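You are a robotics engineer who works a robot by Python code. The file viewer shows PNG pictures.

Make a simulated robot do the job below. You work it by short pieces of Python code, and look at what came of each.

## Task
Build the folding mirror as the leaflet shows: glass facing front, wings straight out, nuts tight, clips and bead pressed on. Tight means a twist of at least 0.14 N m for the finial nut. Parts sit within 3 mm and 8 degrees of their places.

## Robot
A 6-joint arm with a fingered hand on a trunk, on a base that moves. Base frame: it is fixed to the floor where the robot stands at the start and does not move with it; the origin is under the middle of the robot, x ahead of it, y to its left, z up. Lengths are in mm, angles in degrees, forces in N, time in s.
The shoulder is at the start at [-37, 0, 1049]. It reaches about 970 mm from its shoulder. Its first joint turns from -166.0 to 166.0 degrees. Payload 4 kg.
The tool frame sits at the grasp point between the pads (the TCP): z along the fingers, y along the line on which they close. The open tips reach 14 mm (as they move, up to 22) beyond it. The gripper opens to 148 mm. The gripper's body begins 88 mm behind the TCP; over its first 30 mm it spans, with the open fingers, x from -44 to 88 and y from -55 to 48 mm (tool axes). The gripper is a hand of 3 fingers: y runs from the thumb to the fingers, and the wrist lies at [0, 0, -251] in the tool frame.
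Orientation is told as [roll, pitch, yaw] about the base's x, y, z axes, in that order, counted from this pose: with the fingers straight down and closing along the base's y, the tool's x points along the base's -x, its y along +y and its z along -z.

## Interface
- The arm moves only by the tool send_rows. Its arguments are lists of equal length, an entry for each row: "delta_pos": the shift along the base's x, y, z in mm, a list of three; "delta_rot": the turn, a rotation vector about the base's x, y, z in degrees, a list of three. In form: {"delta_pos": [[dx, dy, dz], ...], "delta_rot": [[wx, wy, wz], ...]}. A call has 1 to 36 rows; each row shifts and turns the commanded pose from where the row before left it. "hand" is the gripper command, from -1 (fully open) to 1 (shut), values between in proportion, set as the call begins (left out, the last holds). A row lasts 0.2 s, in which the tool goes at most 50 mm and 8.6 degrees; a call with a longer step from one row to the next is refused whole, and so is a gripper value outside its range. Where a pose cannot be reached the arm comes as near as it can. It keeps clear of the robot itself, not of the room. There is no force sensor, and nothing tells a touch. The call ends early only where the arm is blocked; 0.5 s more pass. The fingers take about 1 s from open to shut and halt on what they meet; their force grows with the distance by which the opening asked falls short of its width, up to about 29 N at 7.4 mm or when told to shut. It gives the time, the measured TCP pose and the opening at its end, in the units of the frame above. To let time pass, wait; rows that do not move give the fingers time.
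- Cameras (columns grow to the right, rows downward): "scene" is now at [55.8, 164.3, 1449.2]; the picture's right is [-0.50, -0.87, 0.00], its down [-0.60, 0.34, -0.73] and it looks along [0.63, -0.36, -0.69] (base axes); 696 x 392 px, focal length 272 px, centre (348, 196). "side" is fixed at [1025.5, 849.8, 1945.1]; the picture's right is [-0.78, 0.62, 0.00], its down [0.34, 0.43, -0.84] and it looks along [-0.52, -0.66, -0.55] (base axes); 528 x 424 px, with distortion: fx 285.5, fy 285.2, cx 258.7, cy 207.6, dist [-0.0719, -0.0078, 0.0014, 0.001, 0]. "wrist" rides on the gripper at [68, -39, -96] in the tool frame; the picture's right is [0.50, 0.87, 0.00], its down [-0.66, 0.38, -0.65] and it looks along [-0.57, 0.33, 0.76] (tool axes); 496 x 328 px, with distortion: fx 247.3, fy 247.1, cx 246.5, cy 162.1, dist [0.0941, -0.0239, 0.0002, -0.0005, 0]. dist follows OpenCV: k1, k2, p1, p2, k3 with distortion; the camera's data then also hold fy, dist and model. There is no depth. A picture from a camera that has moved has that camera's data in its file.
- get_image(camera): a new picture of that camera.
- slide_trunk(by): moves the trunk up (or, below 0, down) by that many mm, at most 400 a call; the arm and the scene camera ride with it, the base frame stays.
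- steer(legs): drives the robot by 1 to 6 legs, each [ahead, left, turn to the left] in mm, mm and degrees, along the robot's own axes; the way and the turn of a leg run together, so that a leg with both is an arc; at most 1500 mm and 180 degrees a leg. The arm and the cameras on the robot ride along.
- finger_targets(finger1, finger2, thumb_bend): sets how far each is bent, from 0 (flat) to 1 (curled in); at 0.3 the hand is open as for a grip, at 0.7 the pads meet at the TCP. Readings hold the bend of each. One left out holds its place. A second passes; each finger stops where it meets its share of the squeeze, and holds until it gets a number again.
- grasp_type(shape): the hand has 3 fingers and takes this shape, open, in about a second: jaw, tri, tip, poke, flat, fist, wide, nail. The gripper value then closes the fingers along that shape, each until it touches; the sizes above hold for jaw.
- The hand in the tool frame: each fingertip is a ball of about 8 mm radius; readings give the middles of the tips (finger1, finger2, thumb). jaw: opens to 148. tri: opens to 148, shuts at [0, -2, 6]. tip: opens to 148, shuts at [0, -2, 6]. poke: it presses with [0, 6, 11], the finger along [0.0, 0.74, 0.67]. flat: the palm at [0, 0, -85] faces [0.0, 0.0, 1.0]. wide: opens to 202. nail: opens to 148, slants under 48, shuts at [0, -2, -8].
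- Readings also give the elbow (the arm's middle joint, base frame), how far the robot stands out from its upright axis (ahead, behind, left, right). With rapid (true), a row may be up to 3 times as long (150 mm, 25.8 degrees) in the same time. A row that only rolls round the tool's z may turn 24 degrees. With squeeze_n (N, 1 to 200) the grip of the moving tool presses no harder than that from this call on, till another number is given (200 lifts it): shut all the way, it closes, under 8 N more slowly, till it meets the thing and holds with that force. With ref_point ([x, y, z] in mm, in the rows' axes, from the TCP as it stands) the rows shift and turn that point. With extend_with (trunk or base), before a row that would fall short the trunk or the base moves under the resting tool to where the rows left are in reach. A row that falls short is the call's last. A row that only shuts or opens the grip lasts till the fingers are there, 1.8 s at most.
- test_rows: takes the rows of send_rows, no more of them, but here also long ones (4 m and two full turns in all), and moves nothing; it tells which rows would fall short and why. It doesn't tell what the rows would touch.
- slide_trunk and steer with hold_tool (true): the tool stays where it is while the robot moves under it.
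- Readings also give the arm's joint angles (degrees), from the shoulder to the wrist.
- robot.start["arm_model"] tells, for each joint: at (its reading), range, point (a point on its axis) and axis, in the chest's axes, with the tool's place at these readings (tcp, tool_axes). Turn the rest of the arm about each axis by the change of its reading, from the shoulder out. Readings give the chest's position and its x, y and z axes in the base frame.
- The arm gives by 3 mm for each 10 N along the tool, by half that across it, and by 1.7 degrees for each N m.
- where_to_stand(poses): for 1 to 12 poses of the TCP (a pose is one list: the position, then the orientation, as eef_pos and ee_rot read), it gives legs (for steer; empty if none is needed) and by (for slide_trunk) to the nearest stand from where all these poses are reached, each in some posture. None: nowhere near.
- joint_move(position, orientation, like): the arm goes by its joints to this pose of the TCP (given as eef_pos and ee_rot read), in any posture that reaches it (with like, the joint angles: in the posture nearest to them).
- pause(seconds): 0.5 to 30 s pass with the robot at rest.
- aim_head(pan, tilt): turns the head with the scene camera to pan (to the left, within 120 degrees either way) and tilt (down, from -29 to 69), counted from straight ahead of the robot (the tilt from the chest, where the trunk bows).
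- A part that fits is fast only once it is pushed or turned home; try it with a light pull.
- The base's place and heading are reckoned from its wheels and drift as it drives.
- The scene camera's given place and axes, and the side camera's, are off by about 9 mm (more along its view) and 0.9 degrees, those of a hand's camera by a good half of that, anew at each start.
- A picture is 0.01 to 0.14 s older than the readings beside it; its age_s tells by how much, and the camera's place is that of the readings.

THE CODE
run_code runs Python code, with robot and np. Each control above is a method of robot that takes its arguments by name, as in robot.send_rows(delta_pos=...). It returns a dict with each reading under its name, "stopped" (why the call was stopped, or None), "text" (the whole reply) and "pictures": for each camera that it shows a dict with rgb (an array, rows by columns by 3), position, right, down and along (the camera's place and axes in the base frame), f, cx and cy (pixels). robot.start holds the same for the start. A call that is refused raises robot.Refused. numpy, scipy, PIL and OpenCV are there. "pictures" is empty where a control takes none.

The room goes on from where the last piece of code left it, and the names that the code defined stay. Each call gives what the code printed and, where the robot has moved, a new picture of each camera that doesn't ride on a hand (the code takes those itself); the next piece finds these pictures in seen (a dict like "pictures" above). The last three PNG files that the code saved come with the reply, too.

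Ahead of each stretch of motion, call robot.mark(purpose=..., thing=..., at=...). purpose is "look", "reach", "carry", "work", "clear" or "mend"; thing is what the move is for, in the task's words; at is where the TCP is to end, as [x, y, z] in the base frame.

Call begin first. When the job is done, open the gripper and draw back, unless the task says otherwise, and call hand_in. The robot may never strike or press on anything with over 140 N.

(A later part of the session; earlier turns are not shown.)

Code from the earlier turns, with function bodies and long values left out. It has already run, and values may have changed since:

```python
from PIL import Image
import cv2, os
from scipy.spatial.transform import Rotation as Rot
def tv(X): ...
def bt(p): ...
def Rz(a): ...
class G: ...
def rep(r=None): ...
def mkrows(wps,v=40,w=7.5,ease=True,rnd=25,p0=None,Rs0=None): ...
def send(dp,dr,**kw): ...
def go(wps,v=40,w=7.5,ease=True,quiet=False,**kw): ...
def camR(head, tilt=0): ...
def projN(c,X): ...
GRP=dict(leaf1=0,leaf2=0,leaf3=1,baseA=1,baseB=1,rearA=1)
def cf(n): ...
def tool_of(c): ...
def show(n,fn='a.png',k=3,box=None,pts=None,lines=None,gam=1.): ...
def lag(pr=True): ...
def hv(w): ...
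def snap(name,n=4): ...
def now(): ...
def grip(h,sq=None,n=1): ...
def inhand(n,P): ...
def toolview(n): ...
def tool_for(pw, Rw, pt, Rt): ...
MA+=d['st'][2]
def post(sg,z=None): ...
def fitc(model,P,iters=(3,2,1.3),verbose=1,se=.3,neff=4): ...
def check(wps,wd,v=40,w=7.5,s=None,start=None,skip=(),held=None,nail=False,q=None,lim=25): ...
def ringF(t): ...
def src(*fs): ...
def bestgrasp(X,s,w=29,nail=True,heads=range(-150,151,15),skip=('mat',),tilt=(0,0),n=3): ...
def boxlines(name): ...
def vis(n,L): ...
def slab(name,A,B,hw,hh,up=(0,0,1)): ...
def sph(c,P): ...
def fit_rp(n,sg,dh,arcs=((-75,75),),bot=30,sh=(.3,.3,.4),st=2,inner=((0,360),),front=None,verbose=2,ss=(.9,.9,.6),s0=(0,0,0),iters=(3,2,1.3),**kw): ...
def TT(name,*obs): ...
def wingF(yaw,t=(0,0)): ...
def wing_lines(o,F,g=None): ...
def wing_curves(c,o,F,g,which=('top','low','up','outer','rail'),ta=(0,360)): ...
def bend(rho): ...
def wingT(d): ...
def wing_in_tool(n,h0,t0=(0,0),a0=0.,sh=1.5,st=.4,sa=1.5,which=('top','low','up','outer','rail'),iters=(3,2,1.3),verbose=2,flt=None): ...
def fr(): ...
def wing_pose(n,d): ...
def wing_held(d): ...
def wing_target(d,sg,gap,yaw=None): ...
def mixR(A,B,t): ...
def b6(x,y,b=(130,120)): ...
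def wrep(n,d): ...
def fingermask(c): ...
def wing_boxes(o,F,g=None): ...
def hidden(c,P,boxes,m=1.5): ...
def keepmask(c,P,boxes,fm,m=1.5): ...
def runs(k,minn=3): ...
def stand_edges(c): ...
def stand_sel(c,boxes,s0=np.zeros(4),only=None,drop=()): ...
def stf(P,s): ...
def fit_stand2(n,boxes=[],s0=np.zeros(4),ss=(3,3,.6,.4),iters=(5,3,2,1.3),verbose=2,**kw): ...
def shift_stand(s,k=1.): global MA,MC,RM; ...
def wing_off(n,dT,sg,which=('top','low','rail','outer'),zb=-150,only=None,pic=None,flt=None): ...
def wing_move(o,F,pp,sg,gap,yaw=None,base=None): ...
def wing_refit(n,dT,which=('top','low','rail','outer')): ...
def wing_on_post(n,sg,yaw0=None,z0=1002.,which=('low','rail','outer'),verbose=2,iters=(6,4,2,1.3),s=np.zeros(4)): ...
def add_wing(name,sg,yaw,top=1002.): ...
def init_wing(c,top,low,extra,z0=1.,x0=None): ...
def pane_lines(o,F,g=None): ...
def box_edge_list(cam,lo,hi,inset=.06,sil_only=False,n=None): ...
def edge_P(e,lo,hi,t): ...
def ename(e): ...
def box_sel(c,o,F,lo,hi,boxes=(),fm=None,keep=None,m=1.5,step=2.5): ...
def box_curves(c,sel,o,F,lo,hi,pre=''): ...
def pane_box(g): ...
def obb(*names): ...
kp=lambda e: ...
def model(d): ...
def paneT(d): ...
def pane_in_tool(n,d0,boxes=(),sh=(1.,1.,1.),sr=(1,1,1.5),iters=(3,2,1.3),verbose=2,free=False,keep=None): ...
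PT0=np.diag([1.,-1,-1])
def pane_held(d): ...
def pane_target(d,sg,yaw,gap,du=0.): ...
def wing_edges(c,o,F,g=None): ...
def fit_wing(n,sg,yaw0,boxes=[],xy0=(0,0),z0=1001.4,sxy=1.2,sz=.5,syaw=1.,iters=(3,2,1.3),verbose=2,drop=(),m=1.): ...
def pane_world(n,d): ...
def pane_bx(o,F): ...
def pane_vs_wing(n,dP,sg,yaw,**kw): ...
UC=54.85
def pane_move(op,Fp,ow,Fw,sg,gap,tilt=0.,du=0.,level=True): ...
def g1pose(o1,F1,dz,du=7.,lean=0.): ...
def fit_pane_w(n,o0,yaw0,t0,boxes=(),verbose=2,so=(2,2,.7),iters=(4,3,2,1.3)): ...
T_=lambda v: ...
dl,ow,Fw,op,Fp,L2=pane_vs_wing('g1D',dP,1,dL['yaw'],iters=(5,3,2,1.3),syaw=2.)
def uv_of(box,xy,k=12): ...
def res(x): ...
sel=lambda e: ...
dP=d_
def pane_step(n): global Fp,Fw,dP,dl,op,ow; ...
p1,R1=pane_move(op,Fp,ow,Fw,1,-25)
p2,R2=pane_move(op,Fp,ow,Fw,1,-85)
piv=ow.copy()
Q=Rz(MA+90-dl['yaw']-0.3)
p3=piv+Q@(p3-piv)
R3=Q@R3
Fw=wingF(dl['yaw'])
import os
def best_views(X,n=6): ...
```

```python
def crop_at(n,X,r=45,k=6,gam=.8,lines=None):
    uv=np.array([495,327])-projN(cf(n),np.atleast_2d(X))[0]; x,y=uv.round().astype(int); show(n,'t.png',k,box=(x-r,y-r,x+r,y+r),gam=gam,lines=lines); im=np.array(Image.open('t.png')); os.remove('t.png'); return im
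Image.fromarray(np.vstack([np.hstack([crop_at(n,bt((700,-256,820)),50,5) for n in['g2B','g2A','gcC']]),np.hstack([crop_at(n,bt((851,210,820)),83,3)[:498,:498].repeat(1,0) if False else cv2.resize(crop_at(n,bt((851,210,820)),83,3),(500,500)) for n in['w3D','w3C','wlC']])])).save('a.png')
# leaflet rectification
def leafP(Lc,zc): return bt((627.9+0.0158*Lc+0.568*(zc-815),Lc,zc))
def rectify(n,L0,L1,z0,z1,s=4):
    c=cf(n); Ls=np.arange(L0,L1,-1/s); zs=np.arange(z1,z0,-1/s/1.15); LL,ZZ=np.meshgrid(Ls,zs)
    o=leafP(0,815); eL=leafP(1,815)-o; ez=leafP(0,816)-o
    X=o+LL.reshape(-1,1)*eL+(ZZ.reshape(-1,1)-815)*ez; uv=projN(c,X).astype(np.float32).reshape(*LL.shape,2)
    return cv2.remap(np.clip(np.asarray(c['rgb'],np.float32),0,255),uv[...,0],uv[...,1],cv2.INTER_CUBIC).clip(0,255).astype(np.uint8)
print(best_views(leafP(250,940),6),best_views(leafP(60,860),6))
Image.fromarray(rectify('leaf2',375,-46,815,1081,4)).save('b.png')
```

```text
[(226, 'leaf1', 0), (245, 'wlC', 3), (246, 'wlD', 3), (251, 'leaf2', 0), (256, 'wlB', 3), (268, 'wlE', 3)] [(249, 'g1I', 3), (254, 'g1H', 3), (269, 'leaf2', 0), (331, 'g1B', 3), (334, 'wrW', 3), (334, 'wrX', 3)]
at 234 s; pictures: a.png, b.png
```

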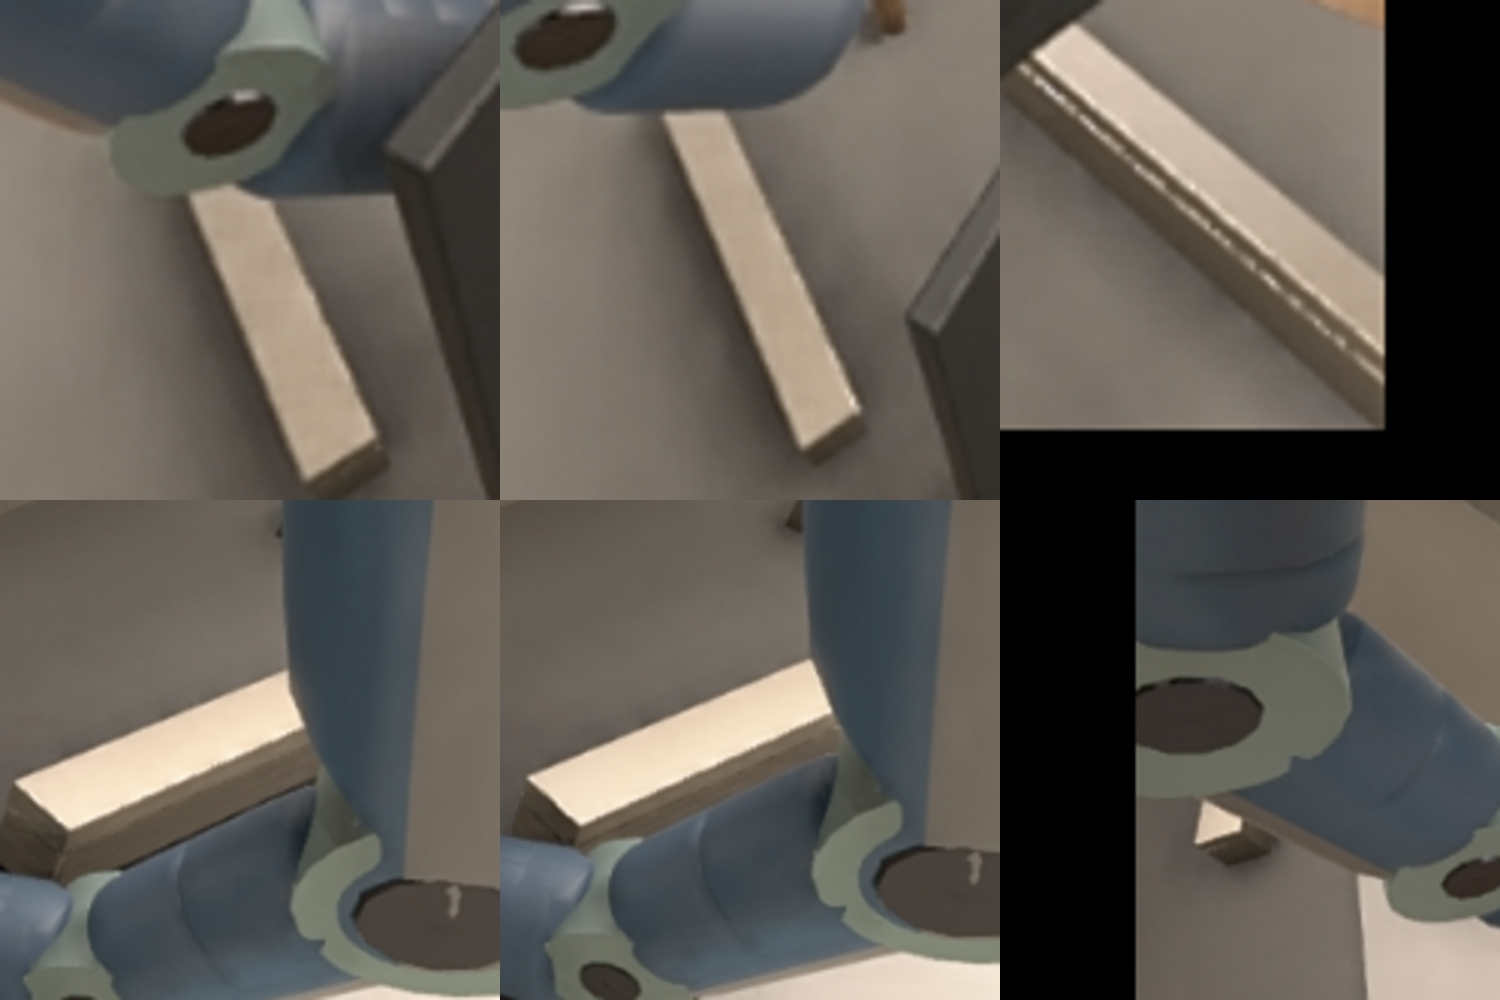

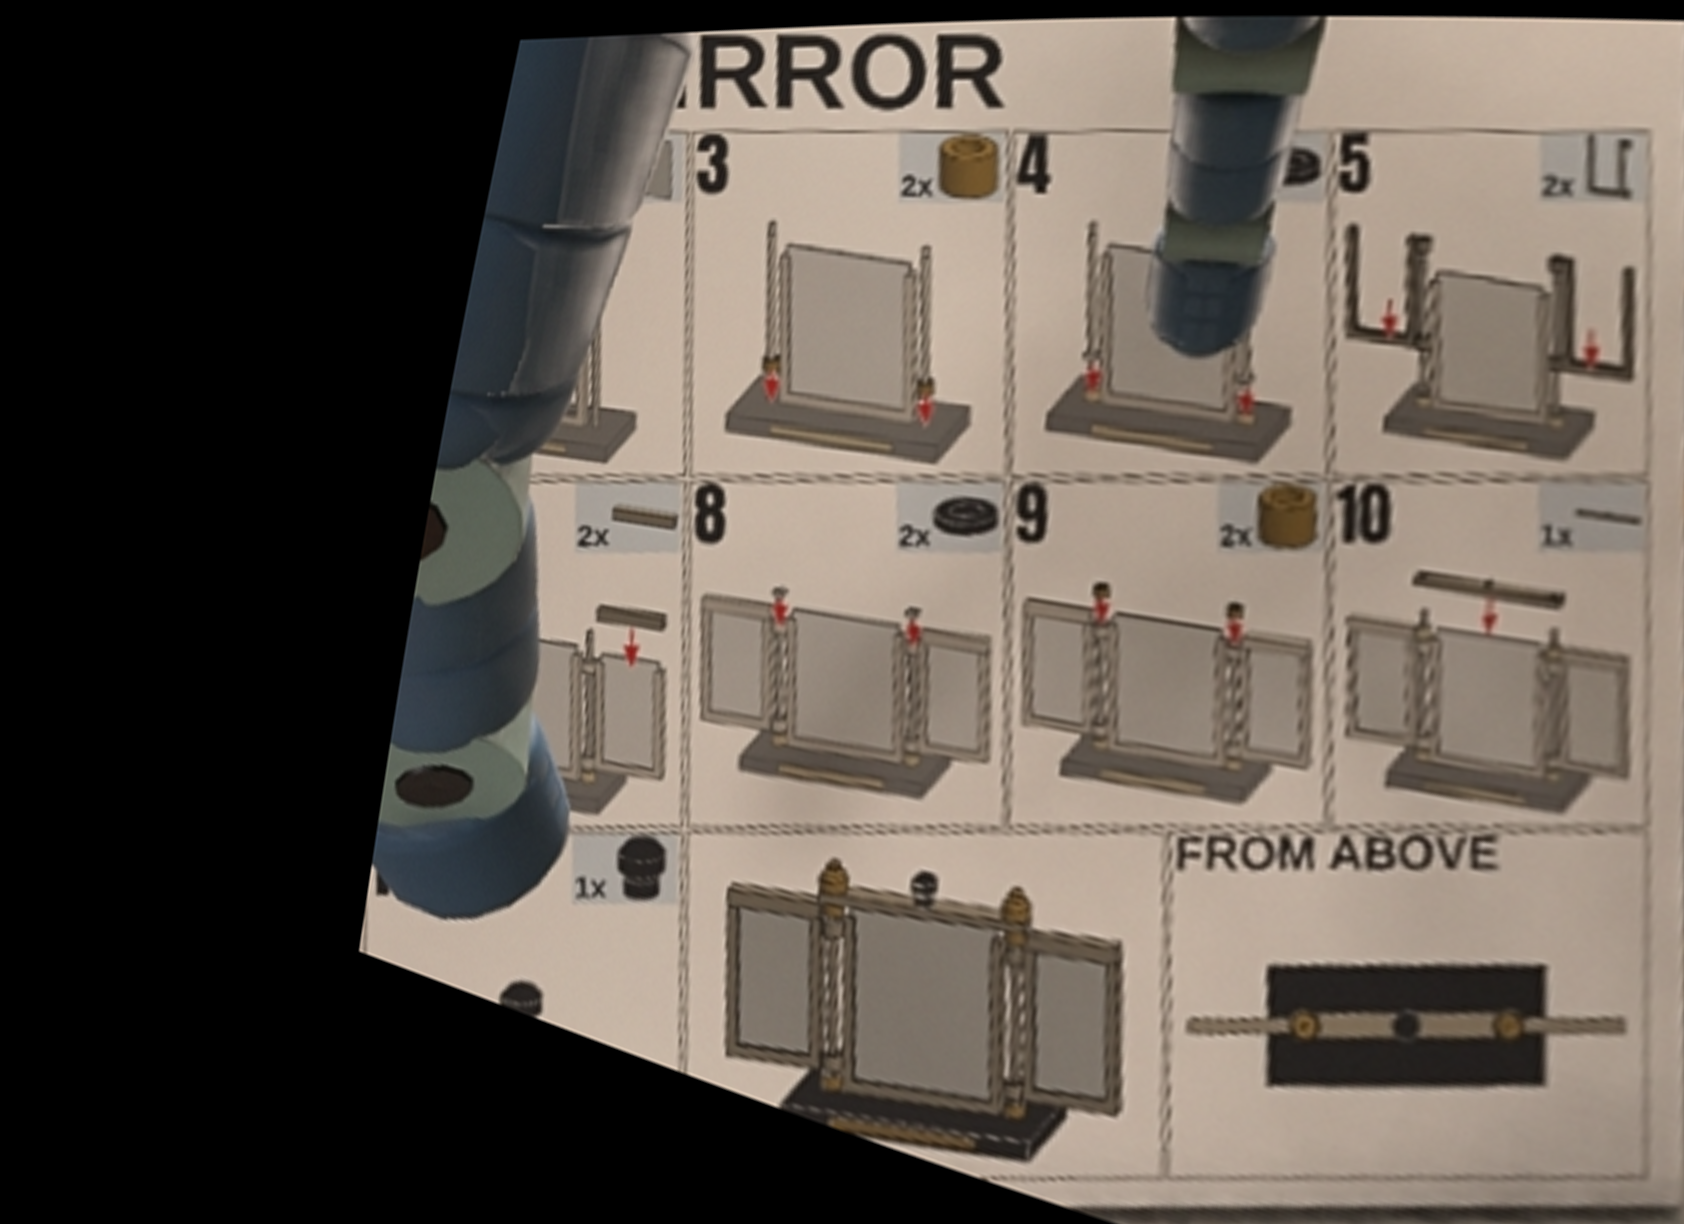

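```python
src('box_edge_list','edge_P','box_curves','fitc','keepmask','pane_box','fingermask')
CL=dict(L=89.5,W=11.7,H=13.)
def clip_box(g): return np.array([-g['L']/2,-g['W']/2,-g['H']]),np.array([g['L']/2,g['W']/2,0.])
def box_wire(o,F,lo,hi):
    out=[]
    for z in(lo[2],hi[2]): out.append(o+np.array([[lo[0],lo[1],z],[hi[0],lo[1],z],[hi[0],hi[1],z],[lo[0],hi[1],z],[lo[0],lo[1],z]])@F.T)
    return [np.vstack([np.linspace(a,b,8) for a,b in zip(l[:-1],l[1:])]) for l in out]
oc=bt((700,-256,825.3)); Fc=wingF(-27.8)
Image.fromarray(np.hstack([crop_at(n,oc,50,5,lines=box_wire(oc,Fc,*clip_box(CL))) for n in['g2B','g2A','g2C']])).save('a.png')
```

```text
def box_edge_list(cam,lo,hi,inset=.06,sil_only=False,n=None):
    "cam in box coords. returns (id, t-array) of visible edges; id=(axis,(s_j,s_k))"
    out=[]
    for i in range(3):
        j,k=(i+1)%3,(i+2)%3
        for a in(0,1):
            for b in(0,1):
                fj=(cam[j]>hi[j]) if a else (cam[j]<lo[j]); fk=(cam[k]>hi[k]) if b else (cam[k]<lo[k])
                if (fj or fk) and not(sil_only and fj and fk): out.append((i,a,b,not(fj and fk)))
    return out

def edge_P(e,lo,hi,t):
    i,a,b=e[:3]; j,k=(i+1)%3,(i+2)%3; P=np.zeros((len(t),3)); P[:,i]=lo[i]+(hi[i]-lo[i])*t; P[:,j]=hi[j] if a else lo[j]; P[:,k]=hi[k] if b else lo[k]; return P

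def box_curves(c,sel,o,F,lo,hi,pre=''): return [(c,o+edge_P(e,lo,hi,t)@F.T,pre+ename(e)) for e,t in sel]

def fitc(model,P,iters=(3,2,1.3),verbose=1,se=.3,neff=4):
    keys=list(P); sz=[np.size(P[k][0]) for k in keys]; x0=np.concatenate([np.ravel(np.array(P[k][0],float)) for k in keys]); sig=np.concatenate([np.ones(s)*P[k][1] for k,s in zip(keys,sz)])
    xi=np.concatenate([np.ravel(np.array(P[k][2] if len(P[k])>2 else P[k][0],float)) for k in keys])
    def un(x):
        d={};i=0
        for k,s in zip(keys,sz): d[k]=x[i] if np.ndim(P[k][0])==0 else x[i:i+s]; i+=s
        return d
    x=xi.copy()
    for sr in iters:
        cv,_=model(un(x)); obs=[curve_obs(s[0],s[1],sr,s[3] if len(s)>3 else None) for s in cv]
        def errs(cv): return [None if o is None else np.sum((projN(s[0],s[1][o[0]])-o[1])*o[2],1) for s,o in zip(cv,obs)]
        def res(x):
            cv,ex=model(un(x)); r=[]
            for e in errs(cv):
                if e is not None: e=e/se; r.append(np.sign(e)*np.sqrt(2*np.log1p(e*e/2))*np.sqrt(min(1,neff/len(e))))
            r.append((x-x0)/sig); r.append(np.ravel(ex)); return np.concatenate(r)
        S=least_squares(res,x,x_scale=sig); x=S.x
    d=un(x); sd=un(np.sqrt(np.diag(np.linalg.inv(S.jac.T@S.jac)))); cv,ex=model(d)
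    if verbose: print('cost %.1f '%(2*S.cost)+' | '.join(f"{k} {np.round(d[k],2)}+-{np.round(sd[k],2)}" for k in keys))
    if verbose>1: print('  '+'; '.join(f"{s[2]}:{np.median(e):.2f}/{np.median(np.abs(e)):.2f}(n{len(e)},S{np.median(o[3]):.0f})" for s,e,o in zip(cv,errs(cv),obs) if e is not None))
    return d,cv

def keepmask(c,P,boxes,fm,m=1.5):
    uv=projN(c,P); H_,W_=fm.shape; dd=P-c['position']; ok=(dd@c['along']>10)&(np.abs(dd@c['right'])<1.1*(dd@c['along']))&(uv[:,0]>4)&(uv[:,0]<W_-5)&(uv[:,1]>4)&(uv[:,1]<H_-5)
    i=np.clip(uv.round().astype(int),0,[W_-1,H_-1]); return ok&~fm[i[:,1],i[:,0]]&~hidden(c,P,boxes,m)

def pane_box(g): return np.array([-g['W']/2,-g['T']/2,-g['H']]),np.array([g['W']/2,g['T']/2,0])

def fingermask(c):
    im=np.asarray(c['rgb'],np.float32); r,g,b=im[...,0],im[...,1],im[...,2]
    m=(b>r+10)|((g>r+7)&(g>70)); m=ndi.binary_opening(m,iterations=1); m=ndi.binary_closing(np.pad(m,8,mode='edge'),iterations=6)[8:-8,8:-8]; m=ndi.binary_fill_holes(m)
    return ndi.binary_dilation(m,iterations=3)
at 234 s; pictures: a.png
```

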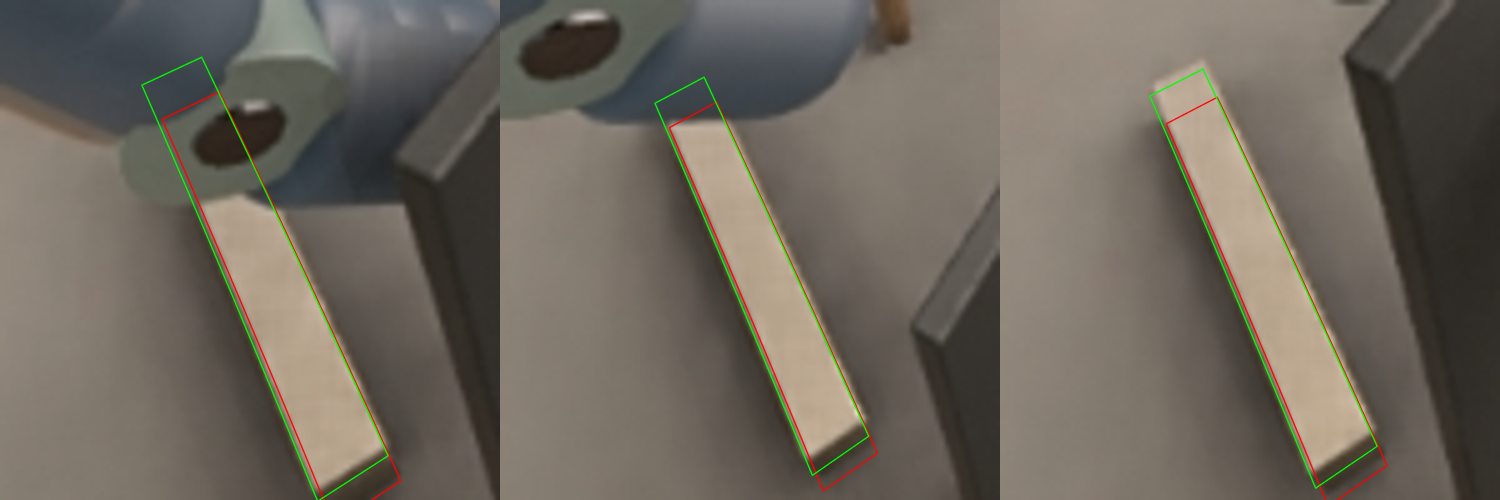

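```python
def fit_clip_w(ns,o0,yaw0,boxes=(),free=False,so=(2,2,.5),iters=(4,3,2,1.3),verbose=2,keep=None,g=None):
    g=g or CL; S=[]
    for n in ns: c=cf(n); S.append((c,box_sel(c,o0,wingF(yaw0),*clip_box(g),list(boxes),keep=keep)))
    def model(d):
        lo,hi=clip_box(d if free else g); return sum([box_curves(c,sel,d['o'],wingF(d['yaw']),lo,hi) for c,sel in S],[]),np.array([(d['o'][2]-(d['H'] if free else g['H'])-812.3)/.5])
    P=dict(o=(o0,np.array(so,float)),yaw=(yaw0,2.))
    if free: P.update(L=(g['L'],1.5),W=(g['W'],.6),H=(g['H'],1.5))
    d,cv=fitc(model,P,iters=iters,verbose=verbose); return d,[x[1] for x in cv]
dc2,L=fit_clip_w(['g2A','g2B','g2C'],oc+Fc@[-2.2,.7,0],-27.8,free=True,so=(2,2,1.5),keep=lambda e:e[0]!=2 and not(e[0]==0 and e[2]==0))
print(tv(dc2['o']))
def clip_grasp(o,yaw,dz,flip=False,y=-2.3): 
    F=wingF(yaw+(180 if flip else 0)); return tool_for(o,F,np.array([0,y,dz]),PT0)
pH,RH=clip_grasp(dc2['o'],dc2['yaw'],30); pG,RG=clip_grasp(dc2['o'],dc2['yaw'],3)
print(tv(pH),Rot.from_matrix(RH@camR(182).T).as_rotvec(degrees=True))
wps=[(G.p+[0,0,32]+T_((0,2,0)),G.R,16),(G.p+T_((6,8,66)),G.R,24),(bt((625,10,1062)),mixR(G.R,RH,.12)),(bt((660,-140,1010)),mixR(G.R,RH,.55)),(bt((695,-245,915)),RH),(pH,RH,22)]
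check(wps+[(pG,RG)],36)
dp,dr,PP,RR=mkrows(wps,40); print(len(dp)); print(robot.test_rows(delta_pos=dp.tolist(),delta_rot=dr.tolist())['text'][:200])
```

```text
cost 45.0 o [ 592.22 -449.82  826.55]+-[0.22 0.2  0.61] | yaw -28.15+-0.14 | L 88.81+-0.35 | W 11.92+-0.11 | H 14.58+-0.48
  x:-y+z:-0.10/0.10(n32,S117); x:+y+z:-0.02/0.06(n29,S102); y:-z+x:0.09/0.09(n4,S19); y:+z+x:0.53/0.53(n4,S127); x:-y+z:0.01/0.06(n24,S104); x:+y+z:-0.69/0.72(n2,S8); x:+y+z:-0.00/0.07(n19,S107); y:+z+x:-1.44/1.44(n4,S118); x:-y+z:0.05/0.05(n35,S117); x:+y+z:0.13/0.13(n35,S101); y:-z+x:-0.33/0.33(n4,S22); y:+z-x:-0.03/0.05(n4,S49); y:+z+x:0.06/0.06(n4,S124)
[ 698.75 -254.58  826.55]
[ 697.66 -256.61  856.55] [ 0.    0.   -0.35]
   clip2:-0.8 finger@[698.0, -257.0, 830.0]; wL:0.6 finger@[551.0, 35.0, 989.0]; mat:2.0 finger@[698.0, -257.0, 830.0]; post1:12.4 finger@[551.0, 35.0, 989.0]; mirror:18.1 finger@[551.0, 35.0, 989.0]; peg1:18.3 finger@[698.0, -257.0, 830.0]
   q end [47. 61.  0. 70.  5. 46. 67.]
18
every row is in reach
fingertips at the last pose, as now bent (base frame): [[596.0, -471.0, 851.0], [571.0, -446.0, 851.0], [606.0, -435.0, 851.0]]
at 234 s; pictures: scene, side
```

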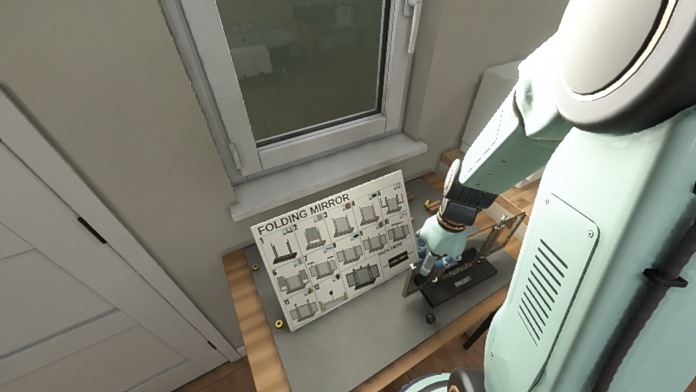

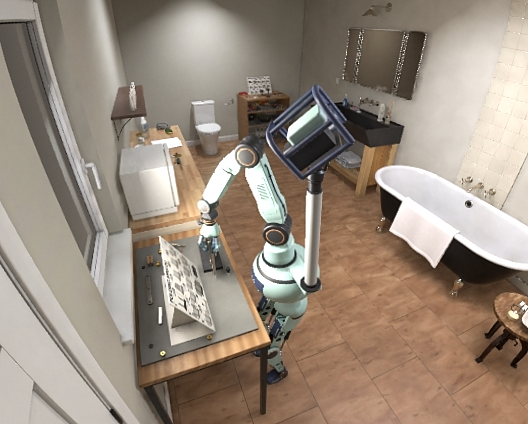

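```python
CL=dict(L=89.,W=11.9,H=14.3)
pH,RH=clip_grasp(dc2['o'],dc2['yaw'],26,y=-5); pG,RG=clip_grasp(dc2['o'],dc2['yaw'],3,y=-5)
wps=[(G.p+[0,0,32]+T_((0,2,0)),G.R,16),(G.p+T_((6,8,66)),G.R,24),(bt((625,10,1062)),mixR(G.R,RH,.12)),(bt((660,-140,1010)),mixR(G.R,RH,.55)),(bt((695,-247,915)),RH),(pH,RH,22)]
check(wps+[(pG,RG)],44)
```

```text
mat:2.0 finger@[696.0, -259.0, 830.0]; wL:2.6 finger@[551.0, 35.0, 989.0]; clip2:3.8 finger@[696.0, -259.0, 830.0]; post1:11.3 finger@[583.0, 31.0, 1058.0]; mirror:17.8 finger@[551.0, 35.0, 989.0]; peg1:18.2 finger@[696.0, -259.0, 830.0]
   q end [48. 61.  0. 70.  5. 46. 67.]
at 234 s; pictures: none, as the robot has not moved
```

```python
robot.mark(purpose='reach',thing='clip',at=pG.round(0).tolist())
go(wps,40,hand=hv(44)); lag(); snap('c2A')
dc2,L=fit_clip_w(['c2A'],dc2['o'],dc2['yaw'],free=True,so=(2,2,1.)); print(tv(dc2['o']))
show('c2A','a.png',3,lines=vis('c2A',L))
```

```text
t 237.9 stop None | tcp [ 694.76 -261.03  854.2 ] cmd [ 696.39 -258.99  852.55] rot [-0.1, 0.1, 134.7] w 43.7 q [48.1, 58.4, 0.0, 70.5, 4.7, 48.0, 66.8]
true [ 694.39 -261.21  854.64] lag [-2.   -2.22  2.09] rot lag [ 0.04 -0.15  0.03]
cost 57.3 o [ 591.71 -450.96  827.71]+-[0.29 0.13 0.54] | yaw -28.3+-0.1 | L 88.1+-0.44 | W 11.78+-0.13 | H 15.72+-0.48
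  x:-y+z:-0.01/0.07(n35,S71); x:+y-z:0.04/0.21(n30,S9); x:+y+z:-0.02/0.10(n35,S66); y:-z+x:-0.66/0.69(n4,S14); y:+z-x:-0.01/0.34(n4,S16); y:+z+x:0.17/0.17(n4,S75); z:-x+y:-0.07/0.16(n4,S28); z:+x-y:-0.18/0.74(n2,S36); z:+x+y:0.47/1.17(n4,S17)
[ 698.6  -255.82  827.71]
at 238 s; pictures: scene, side, a.png
```

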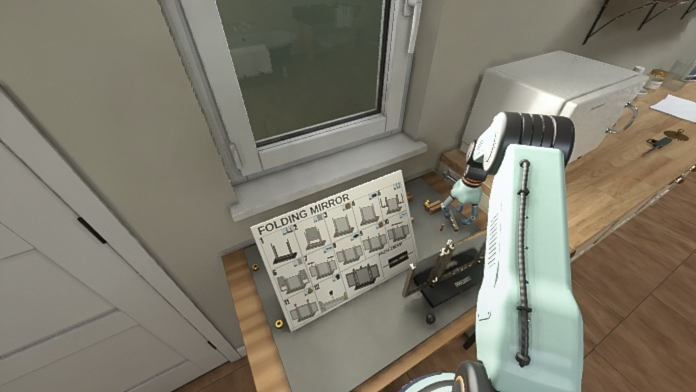

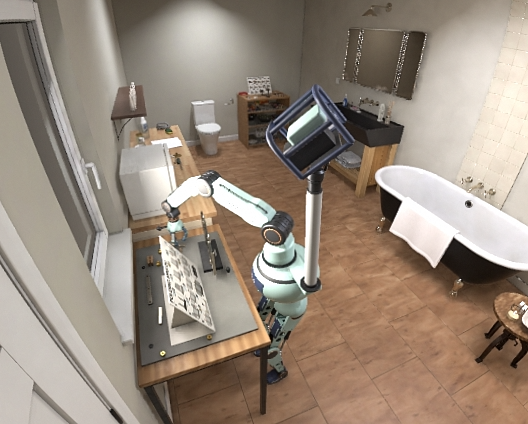

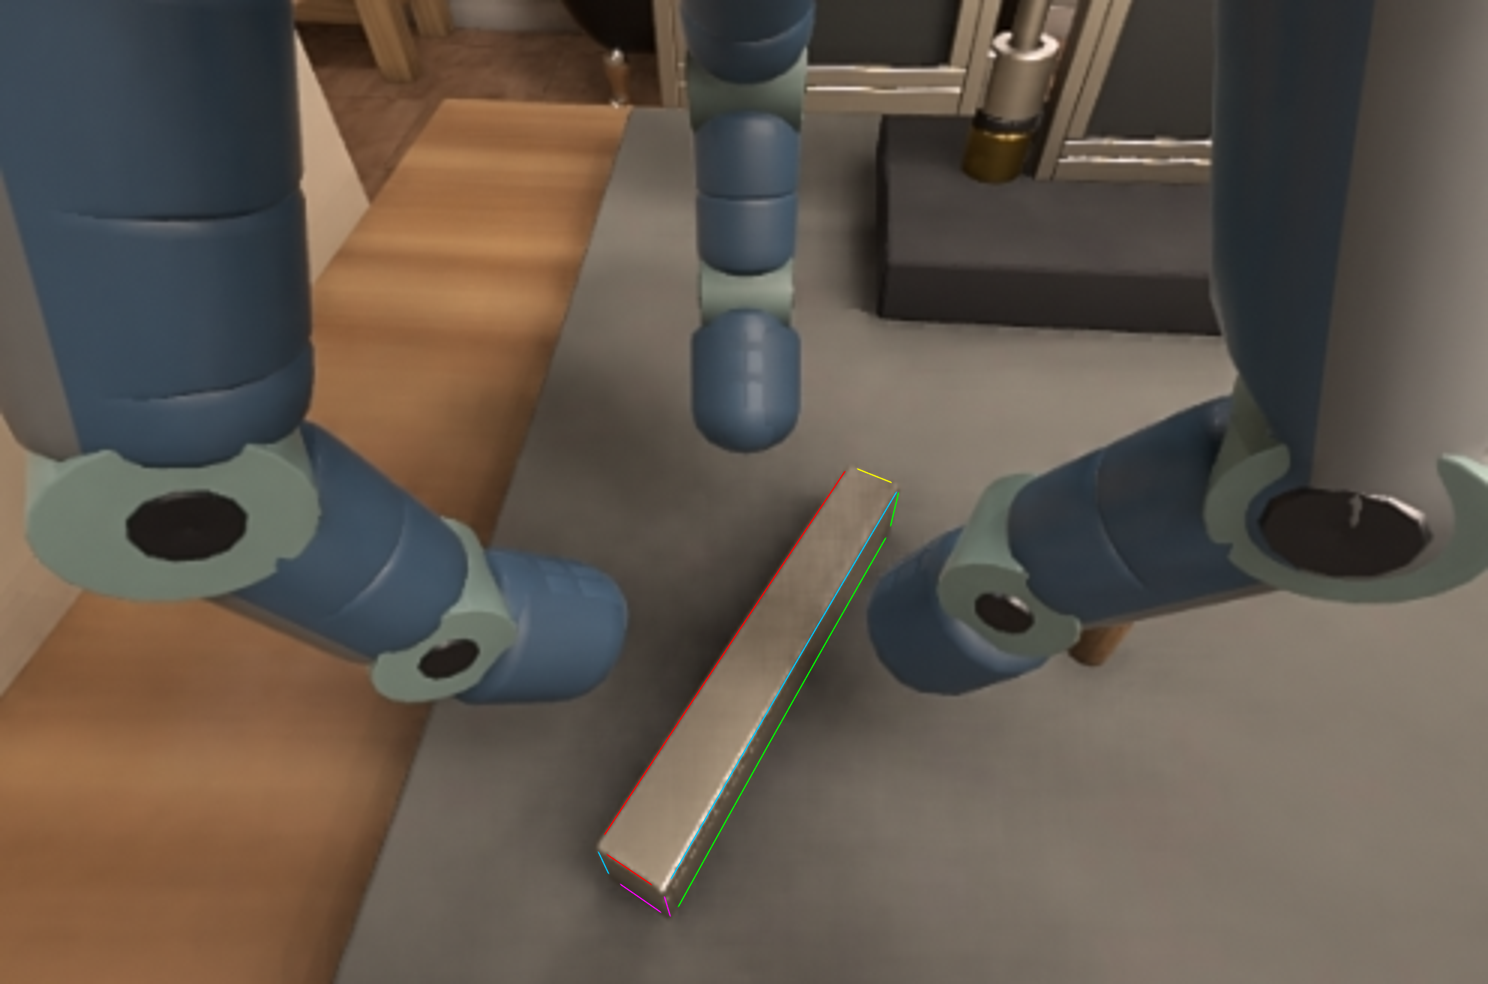

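```python
dj,L=fit_clip_w(['c2A','g2A','g2B','g2C'],dc2['o']-[0,0,1.2],dc2['yaw'],free=True,so=(2,2,1.5),keep=lambda e:e[0]!=2 and not(e[0]==0 and e[2]==0) and not(e[0]==1 and e[1]==0)); print(tv(dj['o']))
Fc=wingF(dj['yaw']); W_=box_wire(dj['o'],Fc,*clip_box(dj))
a=[crop_at('c2A',dj['o']+Fc@[s*42,0,-5],25,10,gam=.6,lines=l) for l in(None,W_) for s in(1,-1)]
b=[crop_at('w3D',bt((846.4,166.6,820)),25,10,gam=.6),crop_at('wlC',bt((846.4,166.6,820)),25,10,gam=.6)]
Image.fromarray(np.vstack([np.hstack(a[:2]+b[:1]),np.hstack(a[2:]+b[1:])])).save('a.png')
```

```text
cost 32.1 o [ 592.73 -450.35  828.46]+-[0.17 0.13 0.38] | yaw -27.99+-0.12 | L 87.7+-0.28 | W 11.91+-0.1 | H 15.98+-0.59
  x:-y+z:-0.98/0.98(n12,S66); x:+y+z:0.00/0.10(n4,S27); y:+z-x:-0.03/0.09(n4,S13); y:+z+x:0.08/0.13(n4,S84); x:-y+z:-0.01/0.08(n32,S117); x:+y+z:-0.01/0.05(n30,S101); y:+z+x:0.12/0.12(n4,S126); x:-y+z:0.10/0.10(n23,S104); x:+y+z:-0.04/0.06(n19,S103); x:-y+z:0.19/0.19(n35,S117); x:+y+z:0.14/0.14(n35,S102); y:+z-x:-0.01/0.03(n4,S49); y:+z+x:-0.41/0.41(n4,S124)
[ 699.39 -254.93  828.46]
at 238 s; pictures: a.png
```

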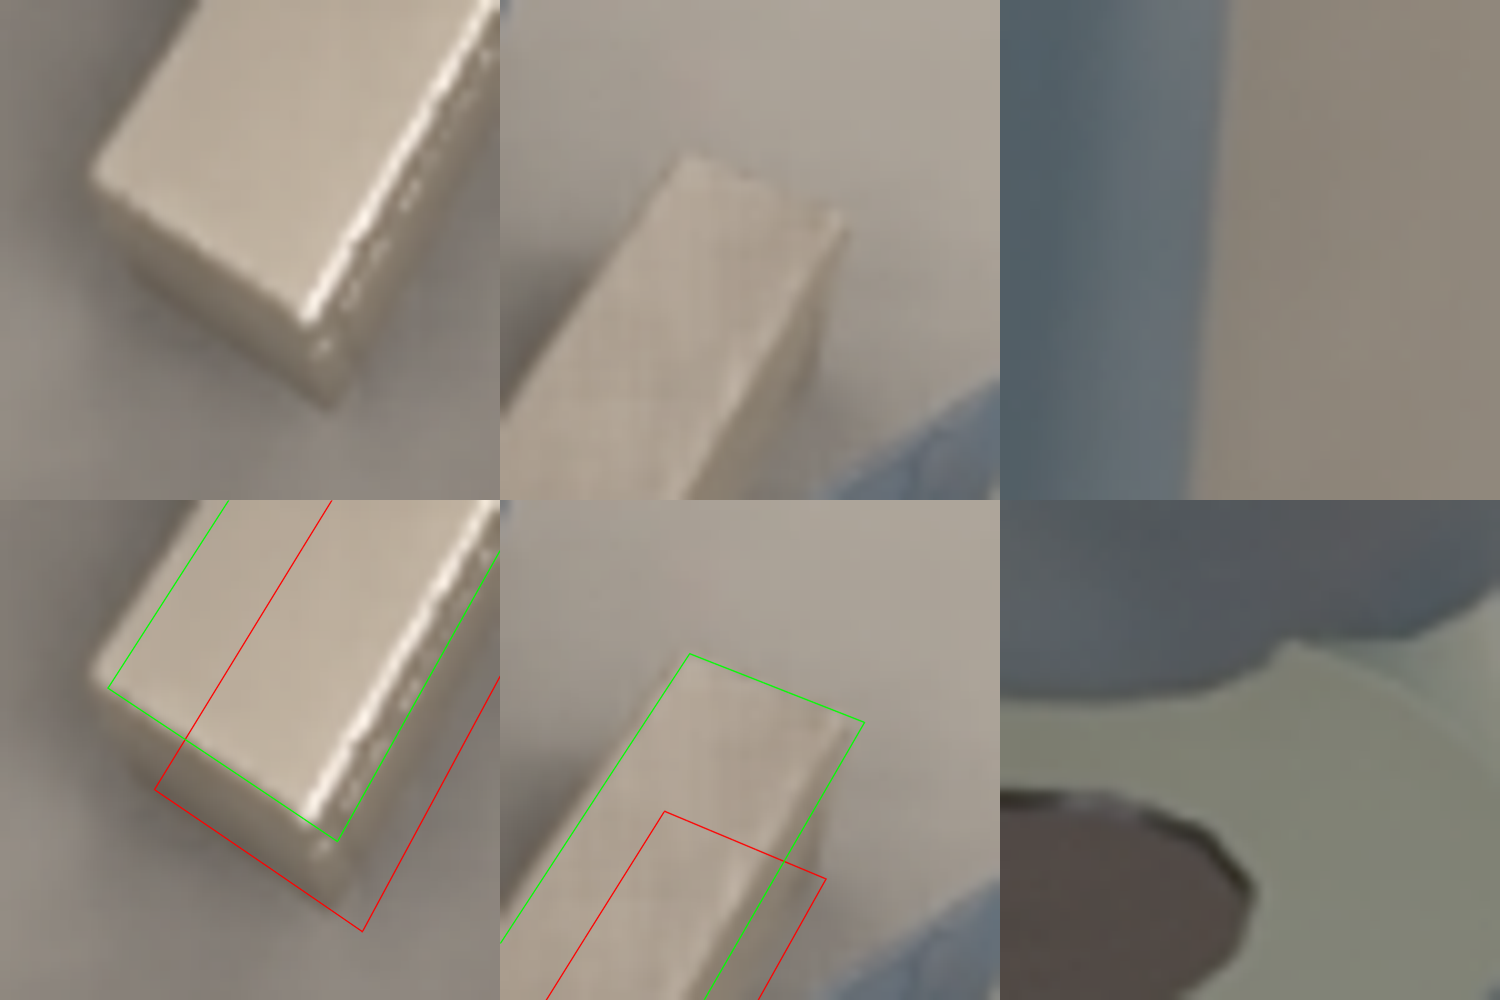

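```python
CL=dict(L=88.6,W=11.8,H=15.)
dc2,L=fit_clip_w(['c2A'],dc2['o']-[0,0,.5],dc2['yaw'],so=(2,2,1.)); print(tv(dc2['o']))
pG,RG=clip_grasp(dc2['o'],dc2['yaw'],0,y=-5); pG[2]=828.6
pt,Rt=now(); off=(G.p-pt)*[.7,.7,.6]
go([(pG+off+[0,0,8],RG,10),(pG+off,RG,6)],10); lag(); snap('c2B')
def clip_in_tool(n,d0,boxes=(),sh=(1.,1.,1.),sr=(1,1,1.5),iters=(3,2,1.3),verbose=2,free=False,keep=None):
    c=toolview(n); pT,RT=tool_of(n); bx=[((a-pT)@RT,RT.T@R_,h) for a,R_,h in boxes]
    sel=box_sel(c,d0['h'],paneT(d0),*clip_box(CL),bx,keep=keep)
    def model(d): return box_curves(c,sel,d['h'],paneT(d),*clip_box(d if free else CL)),np.zeros(1)
    P=dict(h=(d0['h'],np.array(sh)),r=(d0['r'],np.array(sr)))
    if free: P.update(L=(CL['L'],.6),W=(CL['W'],.15),H=(CL['H'],1.))
    d,cv=fitc(model,P,iters=iters,verbose=verbose); return d,[inhand(n,x[1]) for x in cv]
def to_hand(n,o,F):
    pT,RT=tool_of(n); return dict(h=(o-pT)@RT,r=Rot.from_matrix(RT.T@F@PT0.T).as_rotvec(degrees=True))
dC=to_hand('c2B',dc2['o'],wingF(dc2['yaw'])); print(dC)
dC,L=clip_in_tool('c2B',dC,sh=(1.5,1.5,.4),sr=(.2,.2,.5),iters=(4,3,2,1.3),free=True); show('c2B','a.png',3,lines=vis('c2B',L))
```

```text
cost 66.3 o [ 591.33 -450.76  827.09]+-[0.09 0.05 0.22] | yaw -28.28+-0.1
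  x:-y+z:-0.09/0.14(n35,S70); x:+y-z:0.21/0.43(n29,S8); x:+y+z:-0.02/0.08(n35,S66); y:-z+x:-1.06/1.06(n4,S14); y:+z-x:-0.09/0.44(n4,S16); y:+z+x:0.05/0.13(n4,S74); z:-x+y:-0.05/0.12(n4,S29); z:+x-y:-1.34/1.34(n3,S41); z:+x+y:1.13/1.35(n5,S17)
[ 698.18 -255.74  827.09]
t 239.1 stop None | tcp [ 695.27 -259.3   826.  ] cmd [ 697.21 -258.59  827.35] rot [-0.1, 0.1, 134.7] w 43.7 q [47.8, 61.2, 0.0, 69.8, 4.9, 46.0, 66.9]
true [ 694.6  -259.14  827.32] lag [-2.62 -0.55 -0.03] rot lag [-0.   -0.12  0.18]
{'h': array([ 1.56, -4.69,  0.24]), 'r': array([-0.06, -0.11,  0.18])}
cost 45.9 h [ 1.04 -4.72  0.04]+-[0.23 0.12 0.32] | r [-0.09  0.03  0.22]+-[0.19 0.17 0.1 ] | L 88.93+-0.35 | W 11.8+-0.09 | H 16.24+-0.39
  x:-y+z:0.04/0.08(n35,S80); x:+y-z:0.04/0.14(n26,S8); x:+y+z:0.06/0.25(n35,S63); y:-z+x:0.50/0.83(n4,S9); y:+z-x:0.04/0.21(n4,S8); y:+z+x:0.36/0.36(n4,S55); z:-x+y:0.05/0.18(n6,S29); z:+x-y:0.04/0.04(n4,S15); z:+x+y:0.76/0.76(n6,S12)
at 239 s; pictures: scene, side, a.png
```

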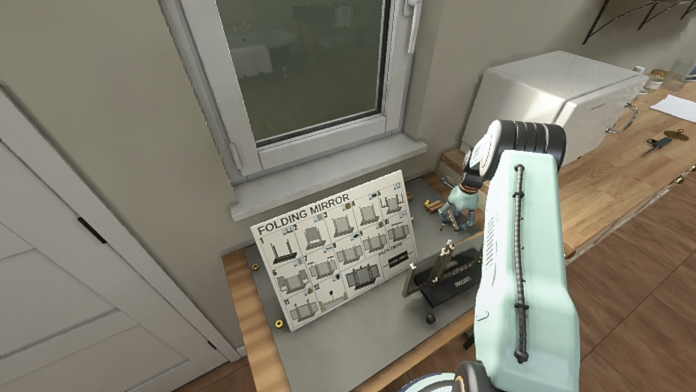

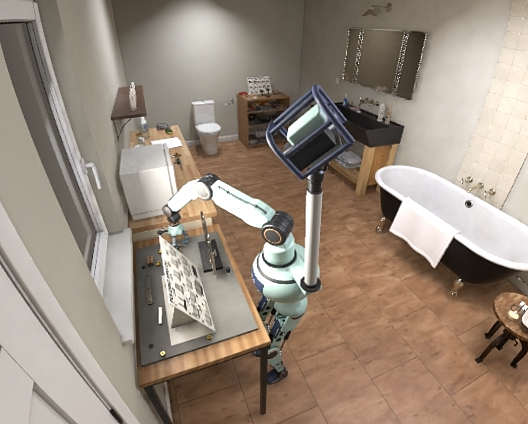

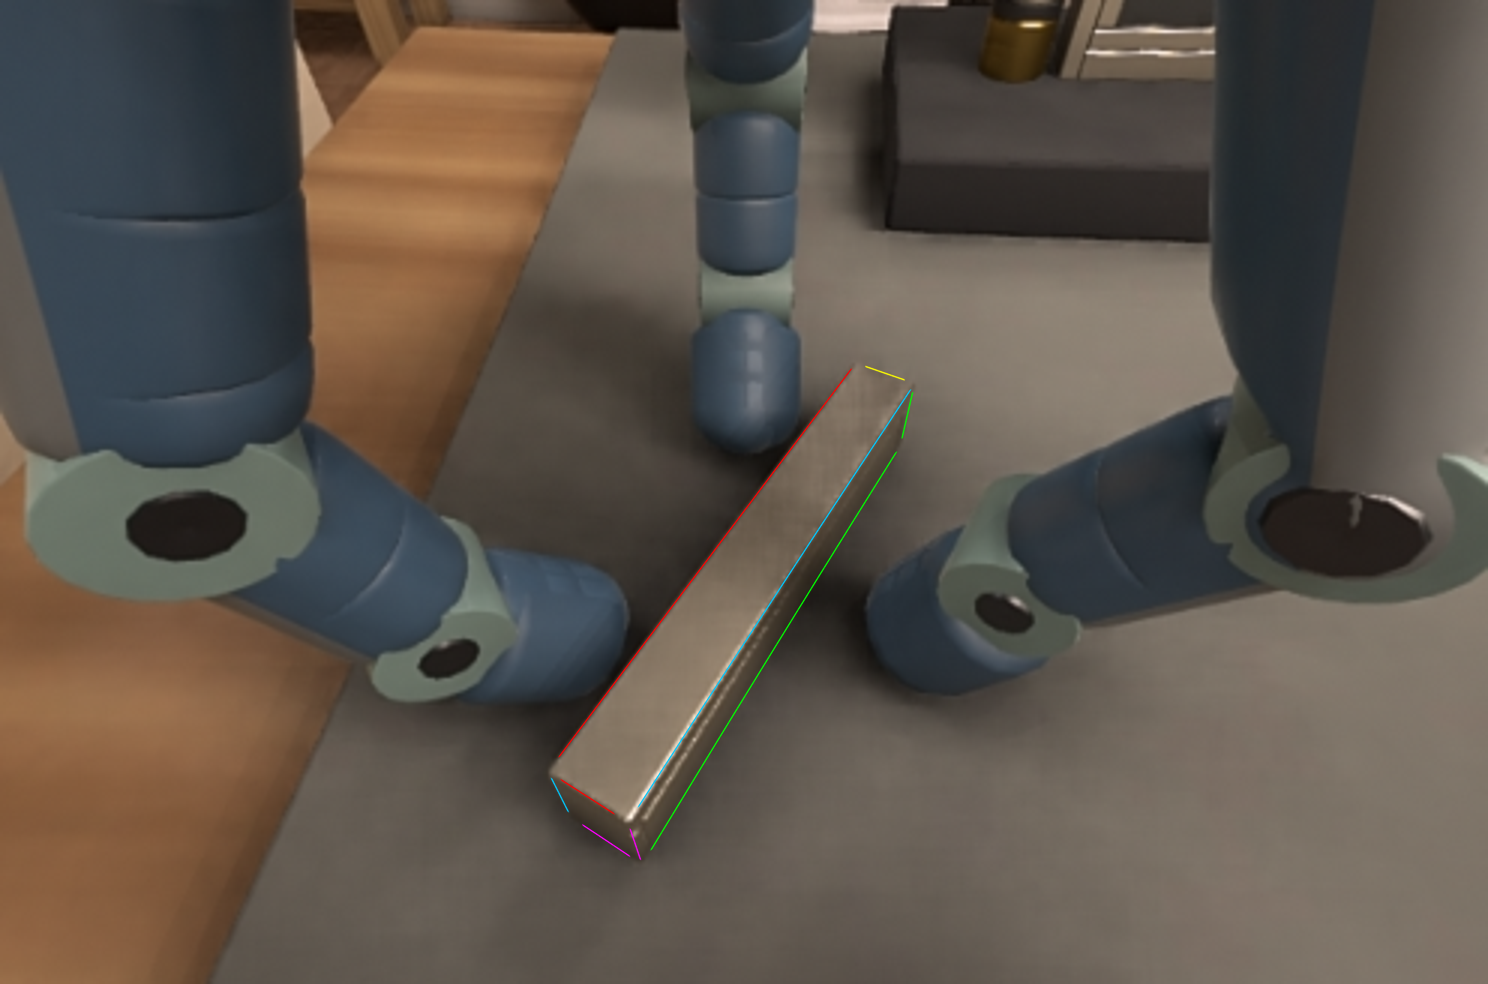

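```python
CL=dict(L=88.9,W=11.8,H=16.)
grip(1,20); grip(1,20)
robot.mark(purpose='carry',thing='clip',at=(post(-1,1020)+wingF(MA-90)@[UC,0,0]).round(0).tolist())
go([(G.p+[0,0,40],None,14)],14); snap('c2C'); print(G.s['fingertips'])
dC,L=clip_in_tool('c2C',dict(h=dC['h'],r=dC['r']),sh=(1.5,1.5,1.),sr=(3,2,2),iters=(6,4,3,2,1.3)); show('c2C','a.png',3,lines=vis('c2C',L))
```

```text
t 240.9 stop None | tcp [ 695.13 -258.51  826.9 ] cmd [ 697.21 -258.59  827.35] rot [0.0, 0.1, 134.7] w 13.7 q [47.8, 61.1, 0.0, 69.9, 4.9, 45.9, 66.9]
[[10.2, 5.7, 7.1], [-13.1, 8.2, 6.6], [-0.2, -19.1, 5.9]] [0.68, 0.66, 0.65]
t 241.6 stop None | tcp [ 695.27 -259.3   826.7 ] cmd [ 697.21 -258.59  827.35] rot [0.0, 0.1, 134.7] w 13.8 q [47.8, 61.2, 0.0, 69.8, 4.9, 45.9, 66.9]
[[5.1, 4.5, 3.9], [-5.6, 4.5, 3.1], [0.2, -16.0, 5.3]] [0.71, 0.71, 0.65]
t 243.0 stop None | tcp [ 694.54 -257.95  866.8 ] cmd [ 697.21 -258.59  867.35] rot [0.0, 0.1, 134.7] w 13.8 q [48.0, 56.9, 0.0, 71.3, 4.7, 48.7, 67.0]
[[5.1, 4.5, 3.9], [-5.6, 4.5, 3.1], [0.2, -16.0, 5.3]]
cost 85.7 h [-0.19 -5.35  0.26]+-[0.09 0.11 0.3 ] | r [-14.57  -1.29  -0.27]+-[0.36 0.3  0.09]
  x:-y+z:-0.09/0.21(n10,S68); x:+y-z:-0.11/0.11(n5,S100); x:+y-z:-0.77/0.77(n17,S163); x:+y+z:0.10/0.12(n15,S90); x:+y+z:-0.46/0.46(n18,S150); y:-z+x:-0.72/0.72(n2,S22); y:+z-x:0.04/0.66(n4,S26); y:+z+x:-0.12/0.34(n4,S75); z:-x+y:-0.18/0.18(n6,S77); z:+x-y:-0.70/0.70(n4,S11); z:+x+y:-0.64/0.64(n3,S37)
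at 243 s; pictures: scene, side, a.png
```

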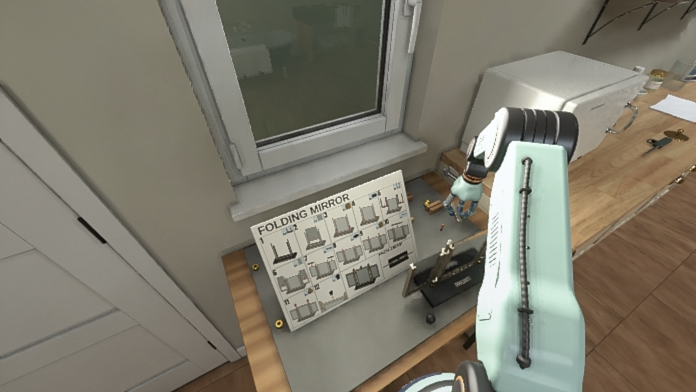

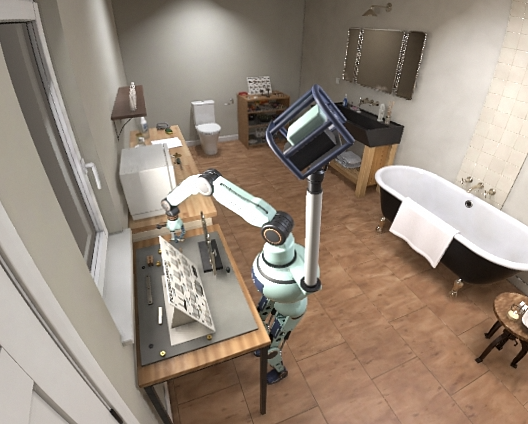

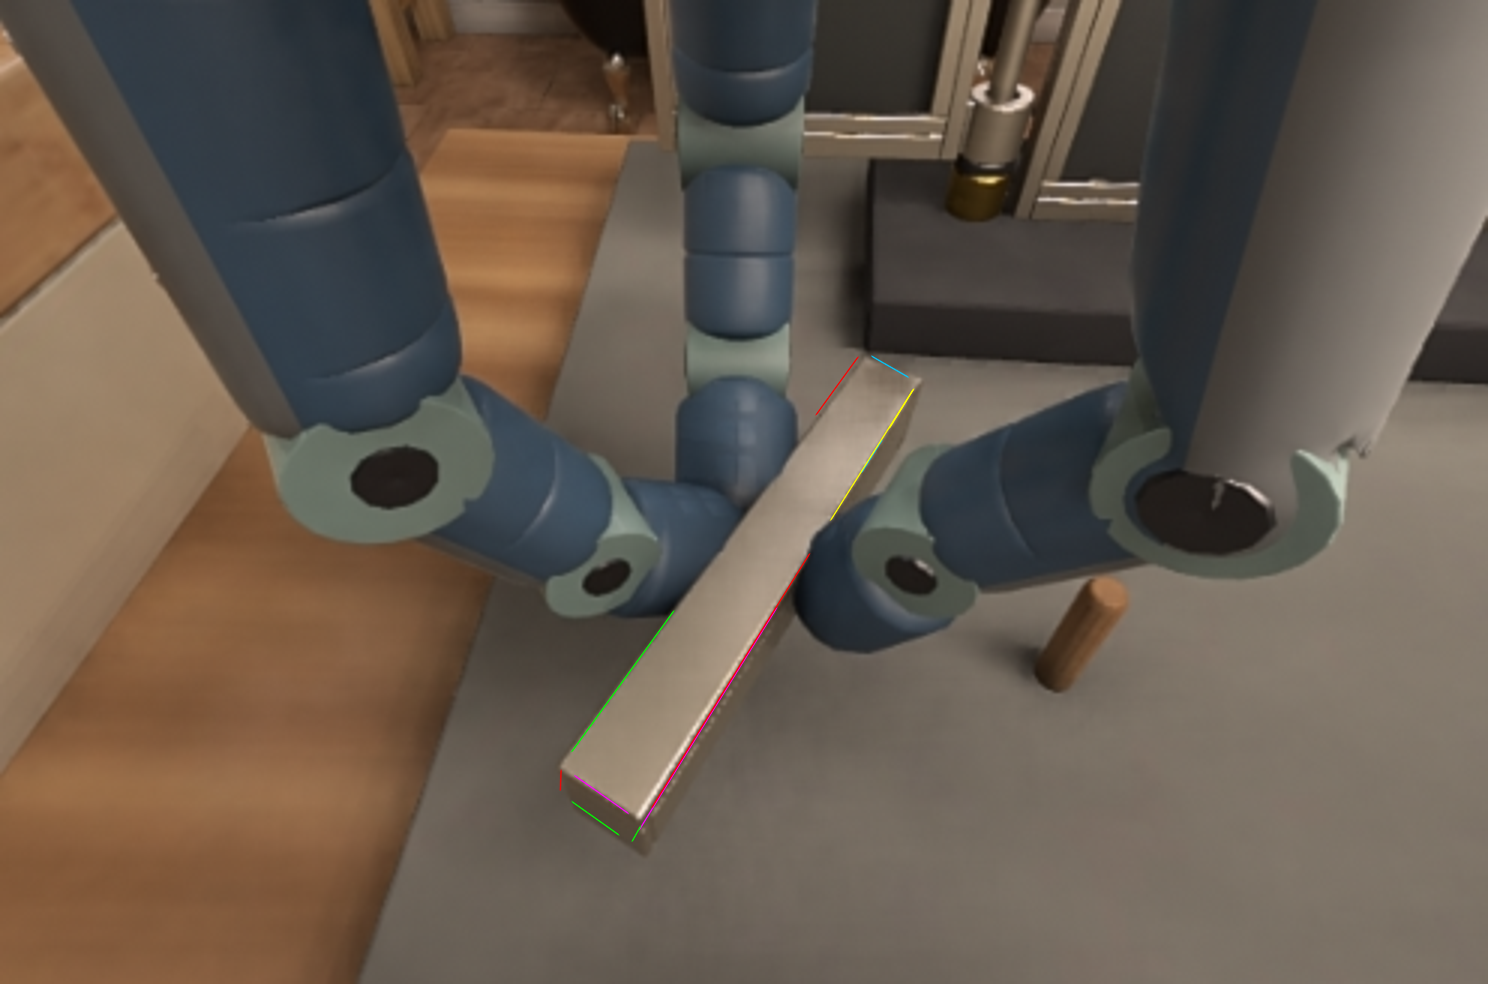

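```python
def zoom2(n,boxes,k=14,gam=.65,lines=None,stretch=True):
    ims=[]
    for b in boxes:
        show(n,'t.png',k,box=b,gam=gam,lines=lines); im=np.array(Image.open('t.png')).astype(float); os.remove('t.png')
        if stretch and lines is None: lo,hi=np.percentile(im,[1,99.5]); im=(im-lo)/(hi-lo)*255
        ims.append(im.clip(0,255).astype(np.uint8))
    return np.hstack(ims)
BB=[(180,245,230,295),(270,110,320,160)]
Image.fromarray(np.vstack([zoom2('c2C',BB),zoom2('c2B',BB)])).save('a.png')
```

```text
at 243 s; pictures: a.png
```

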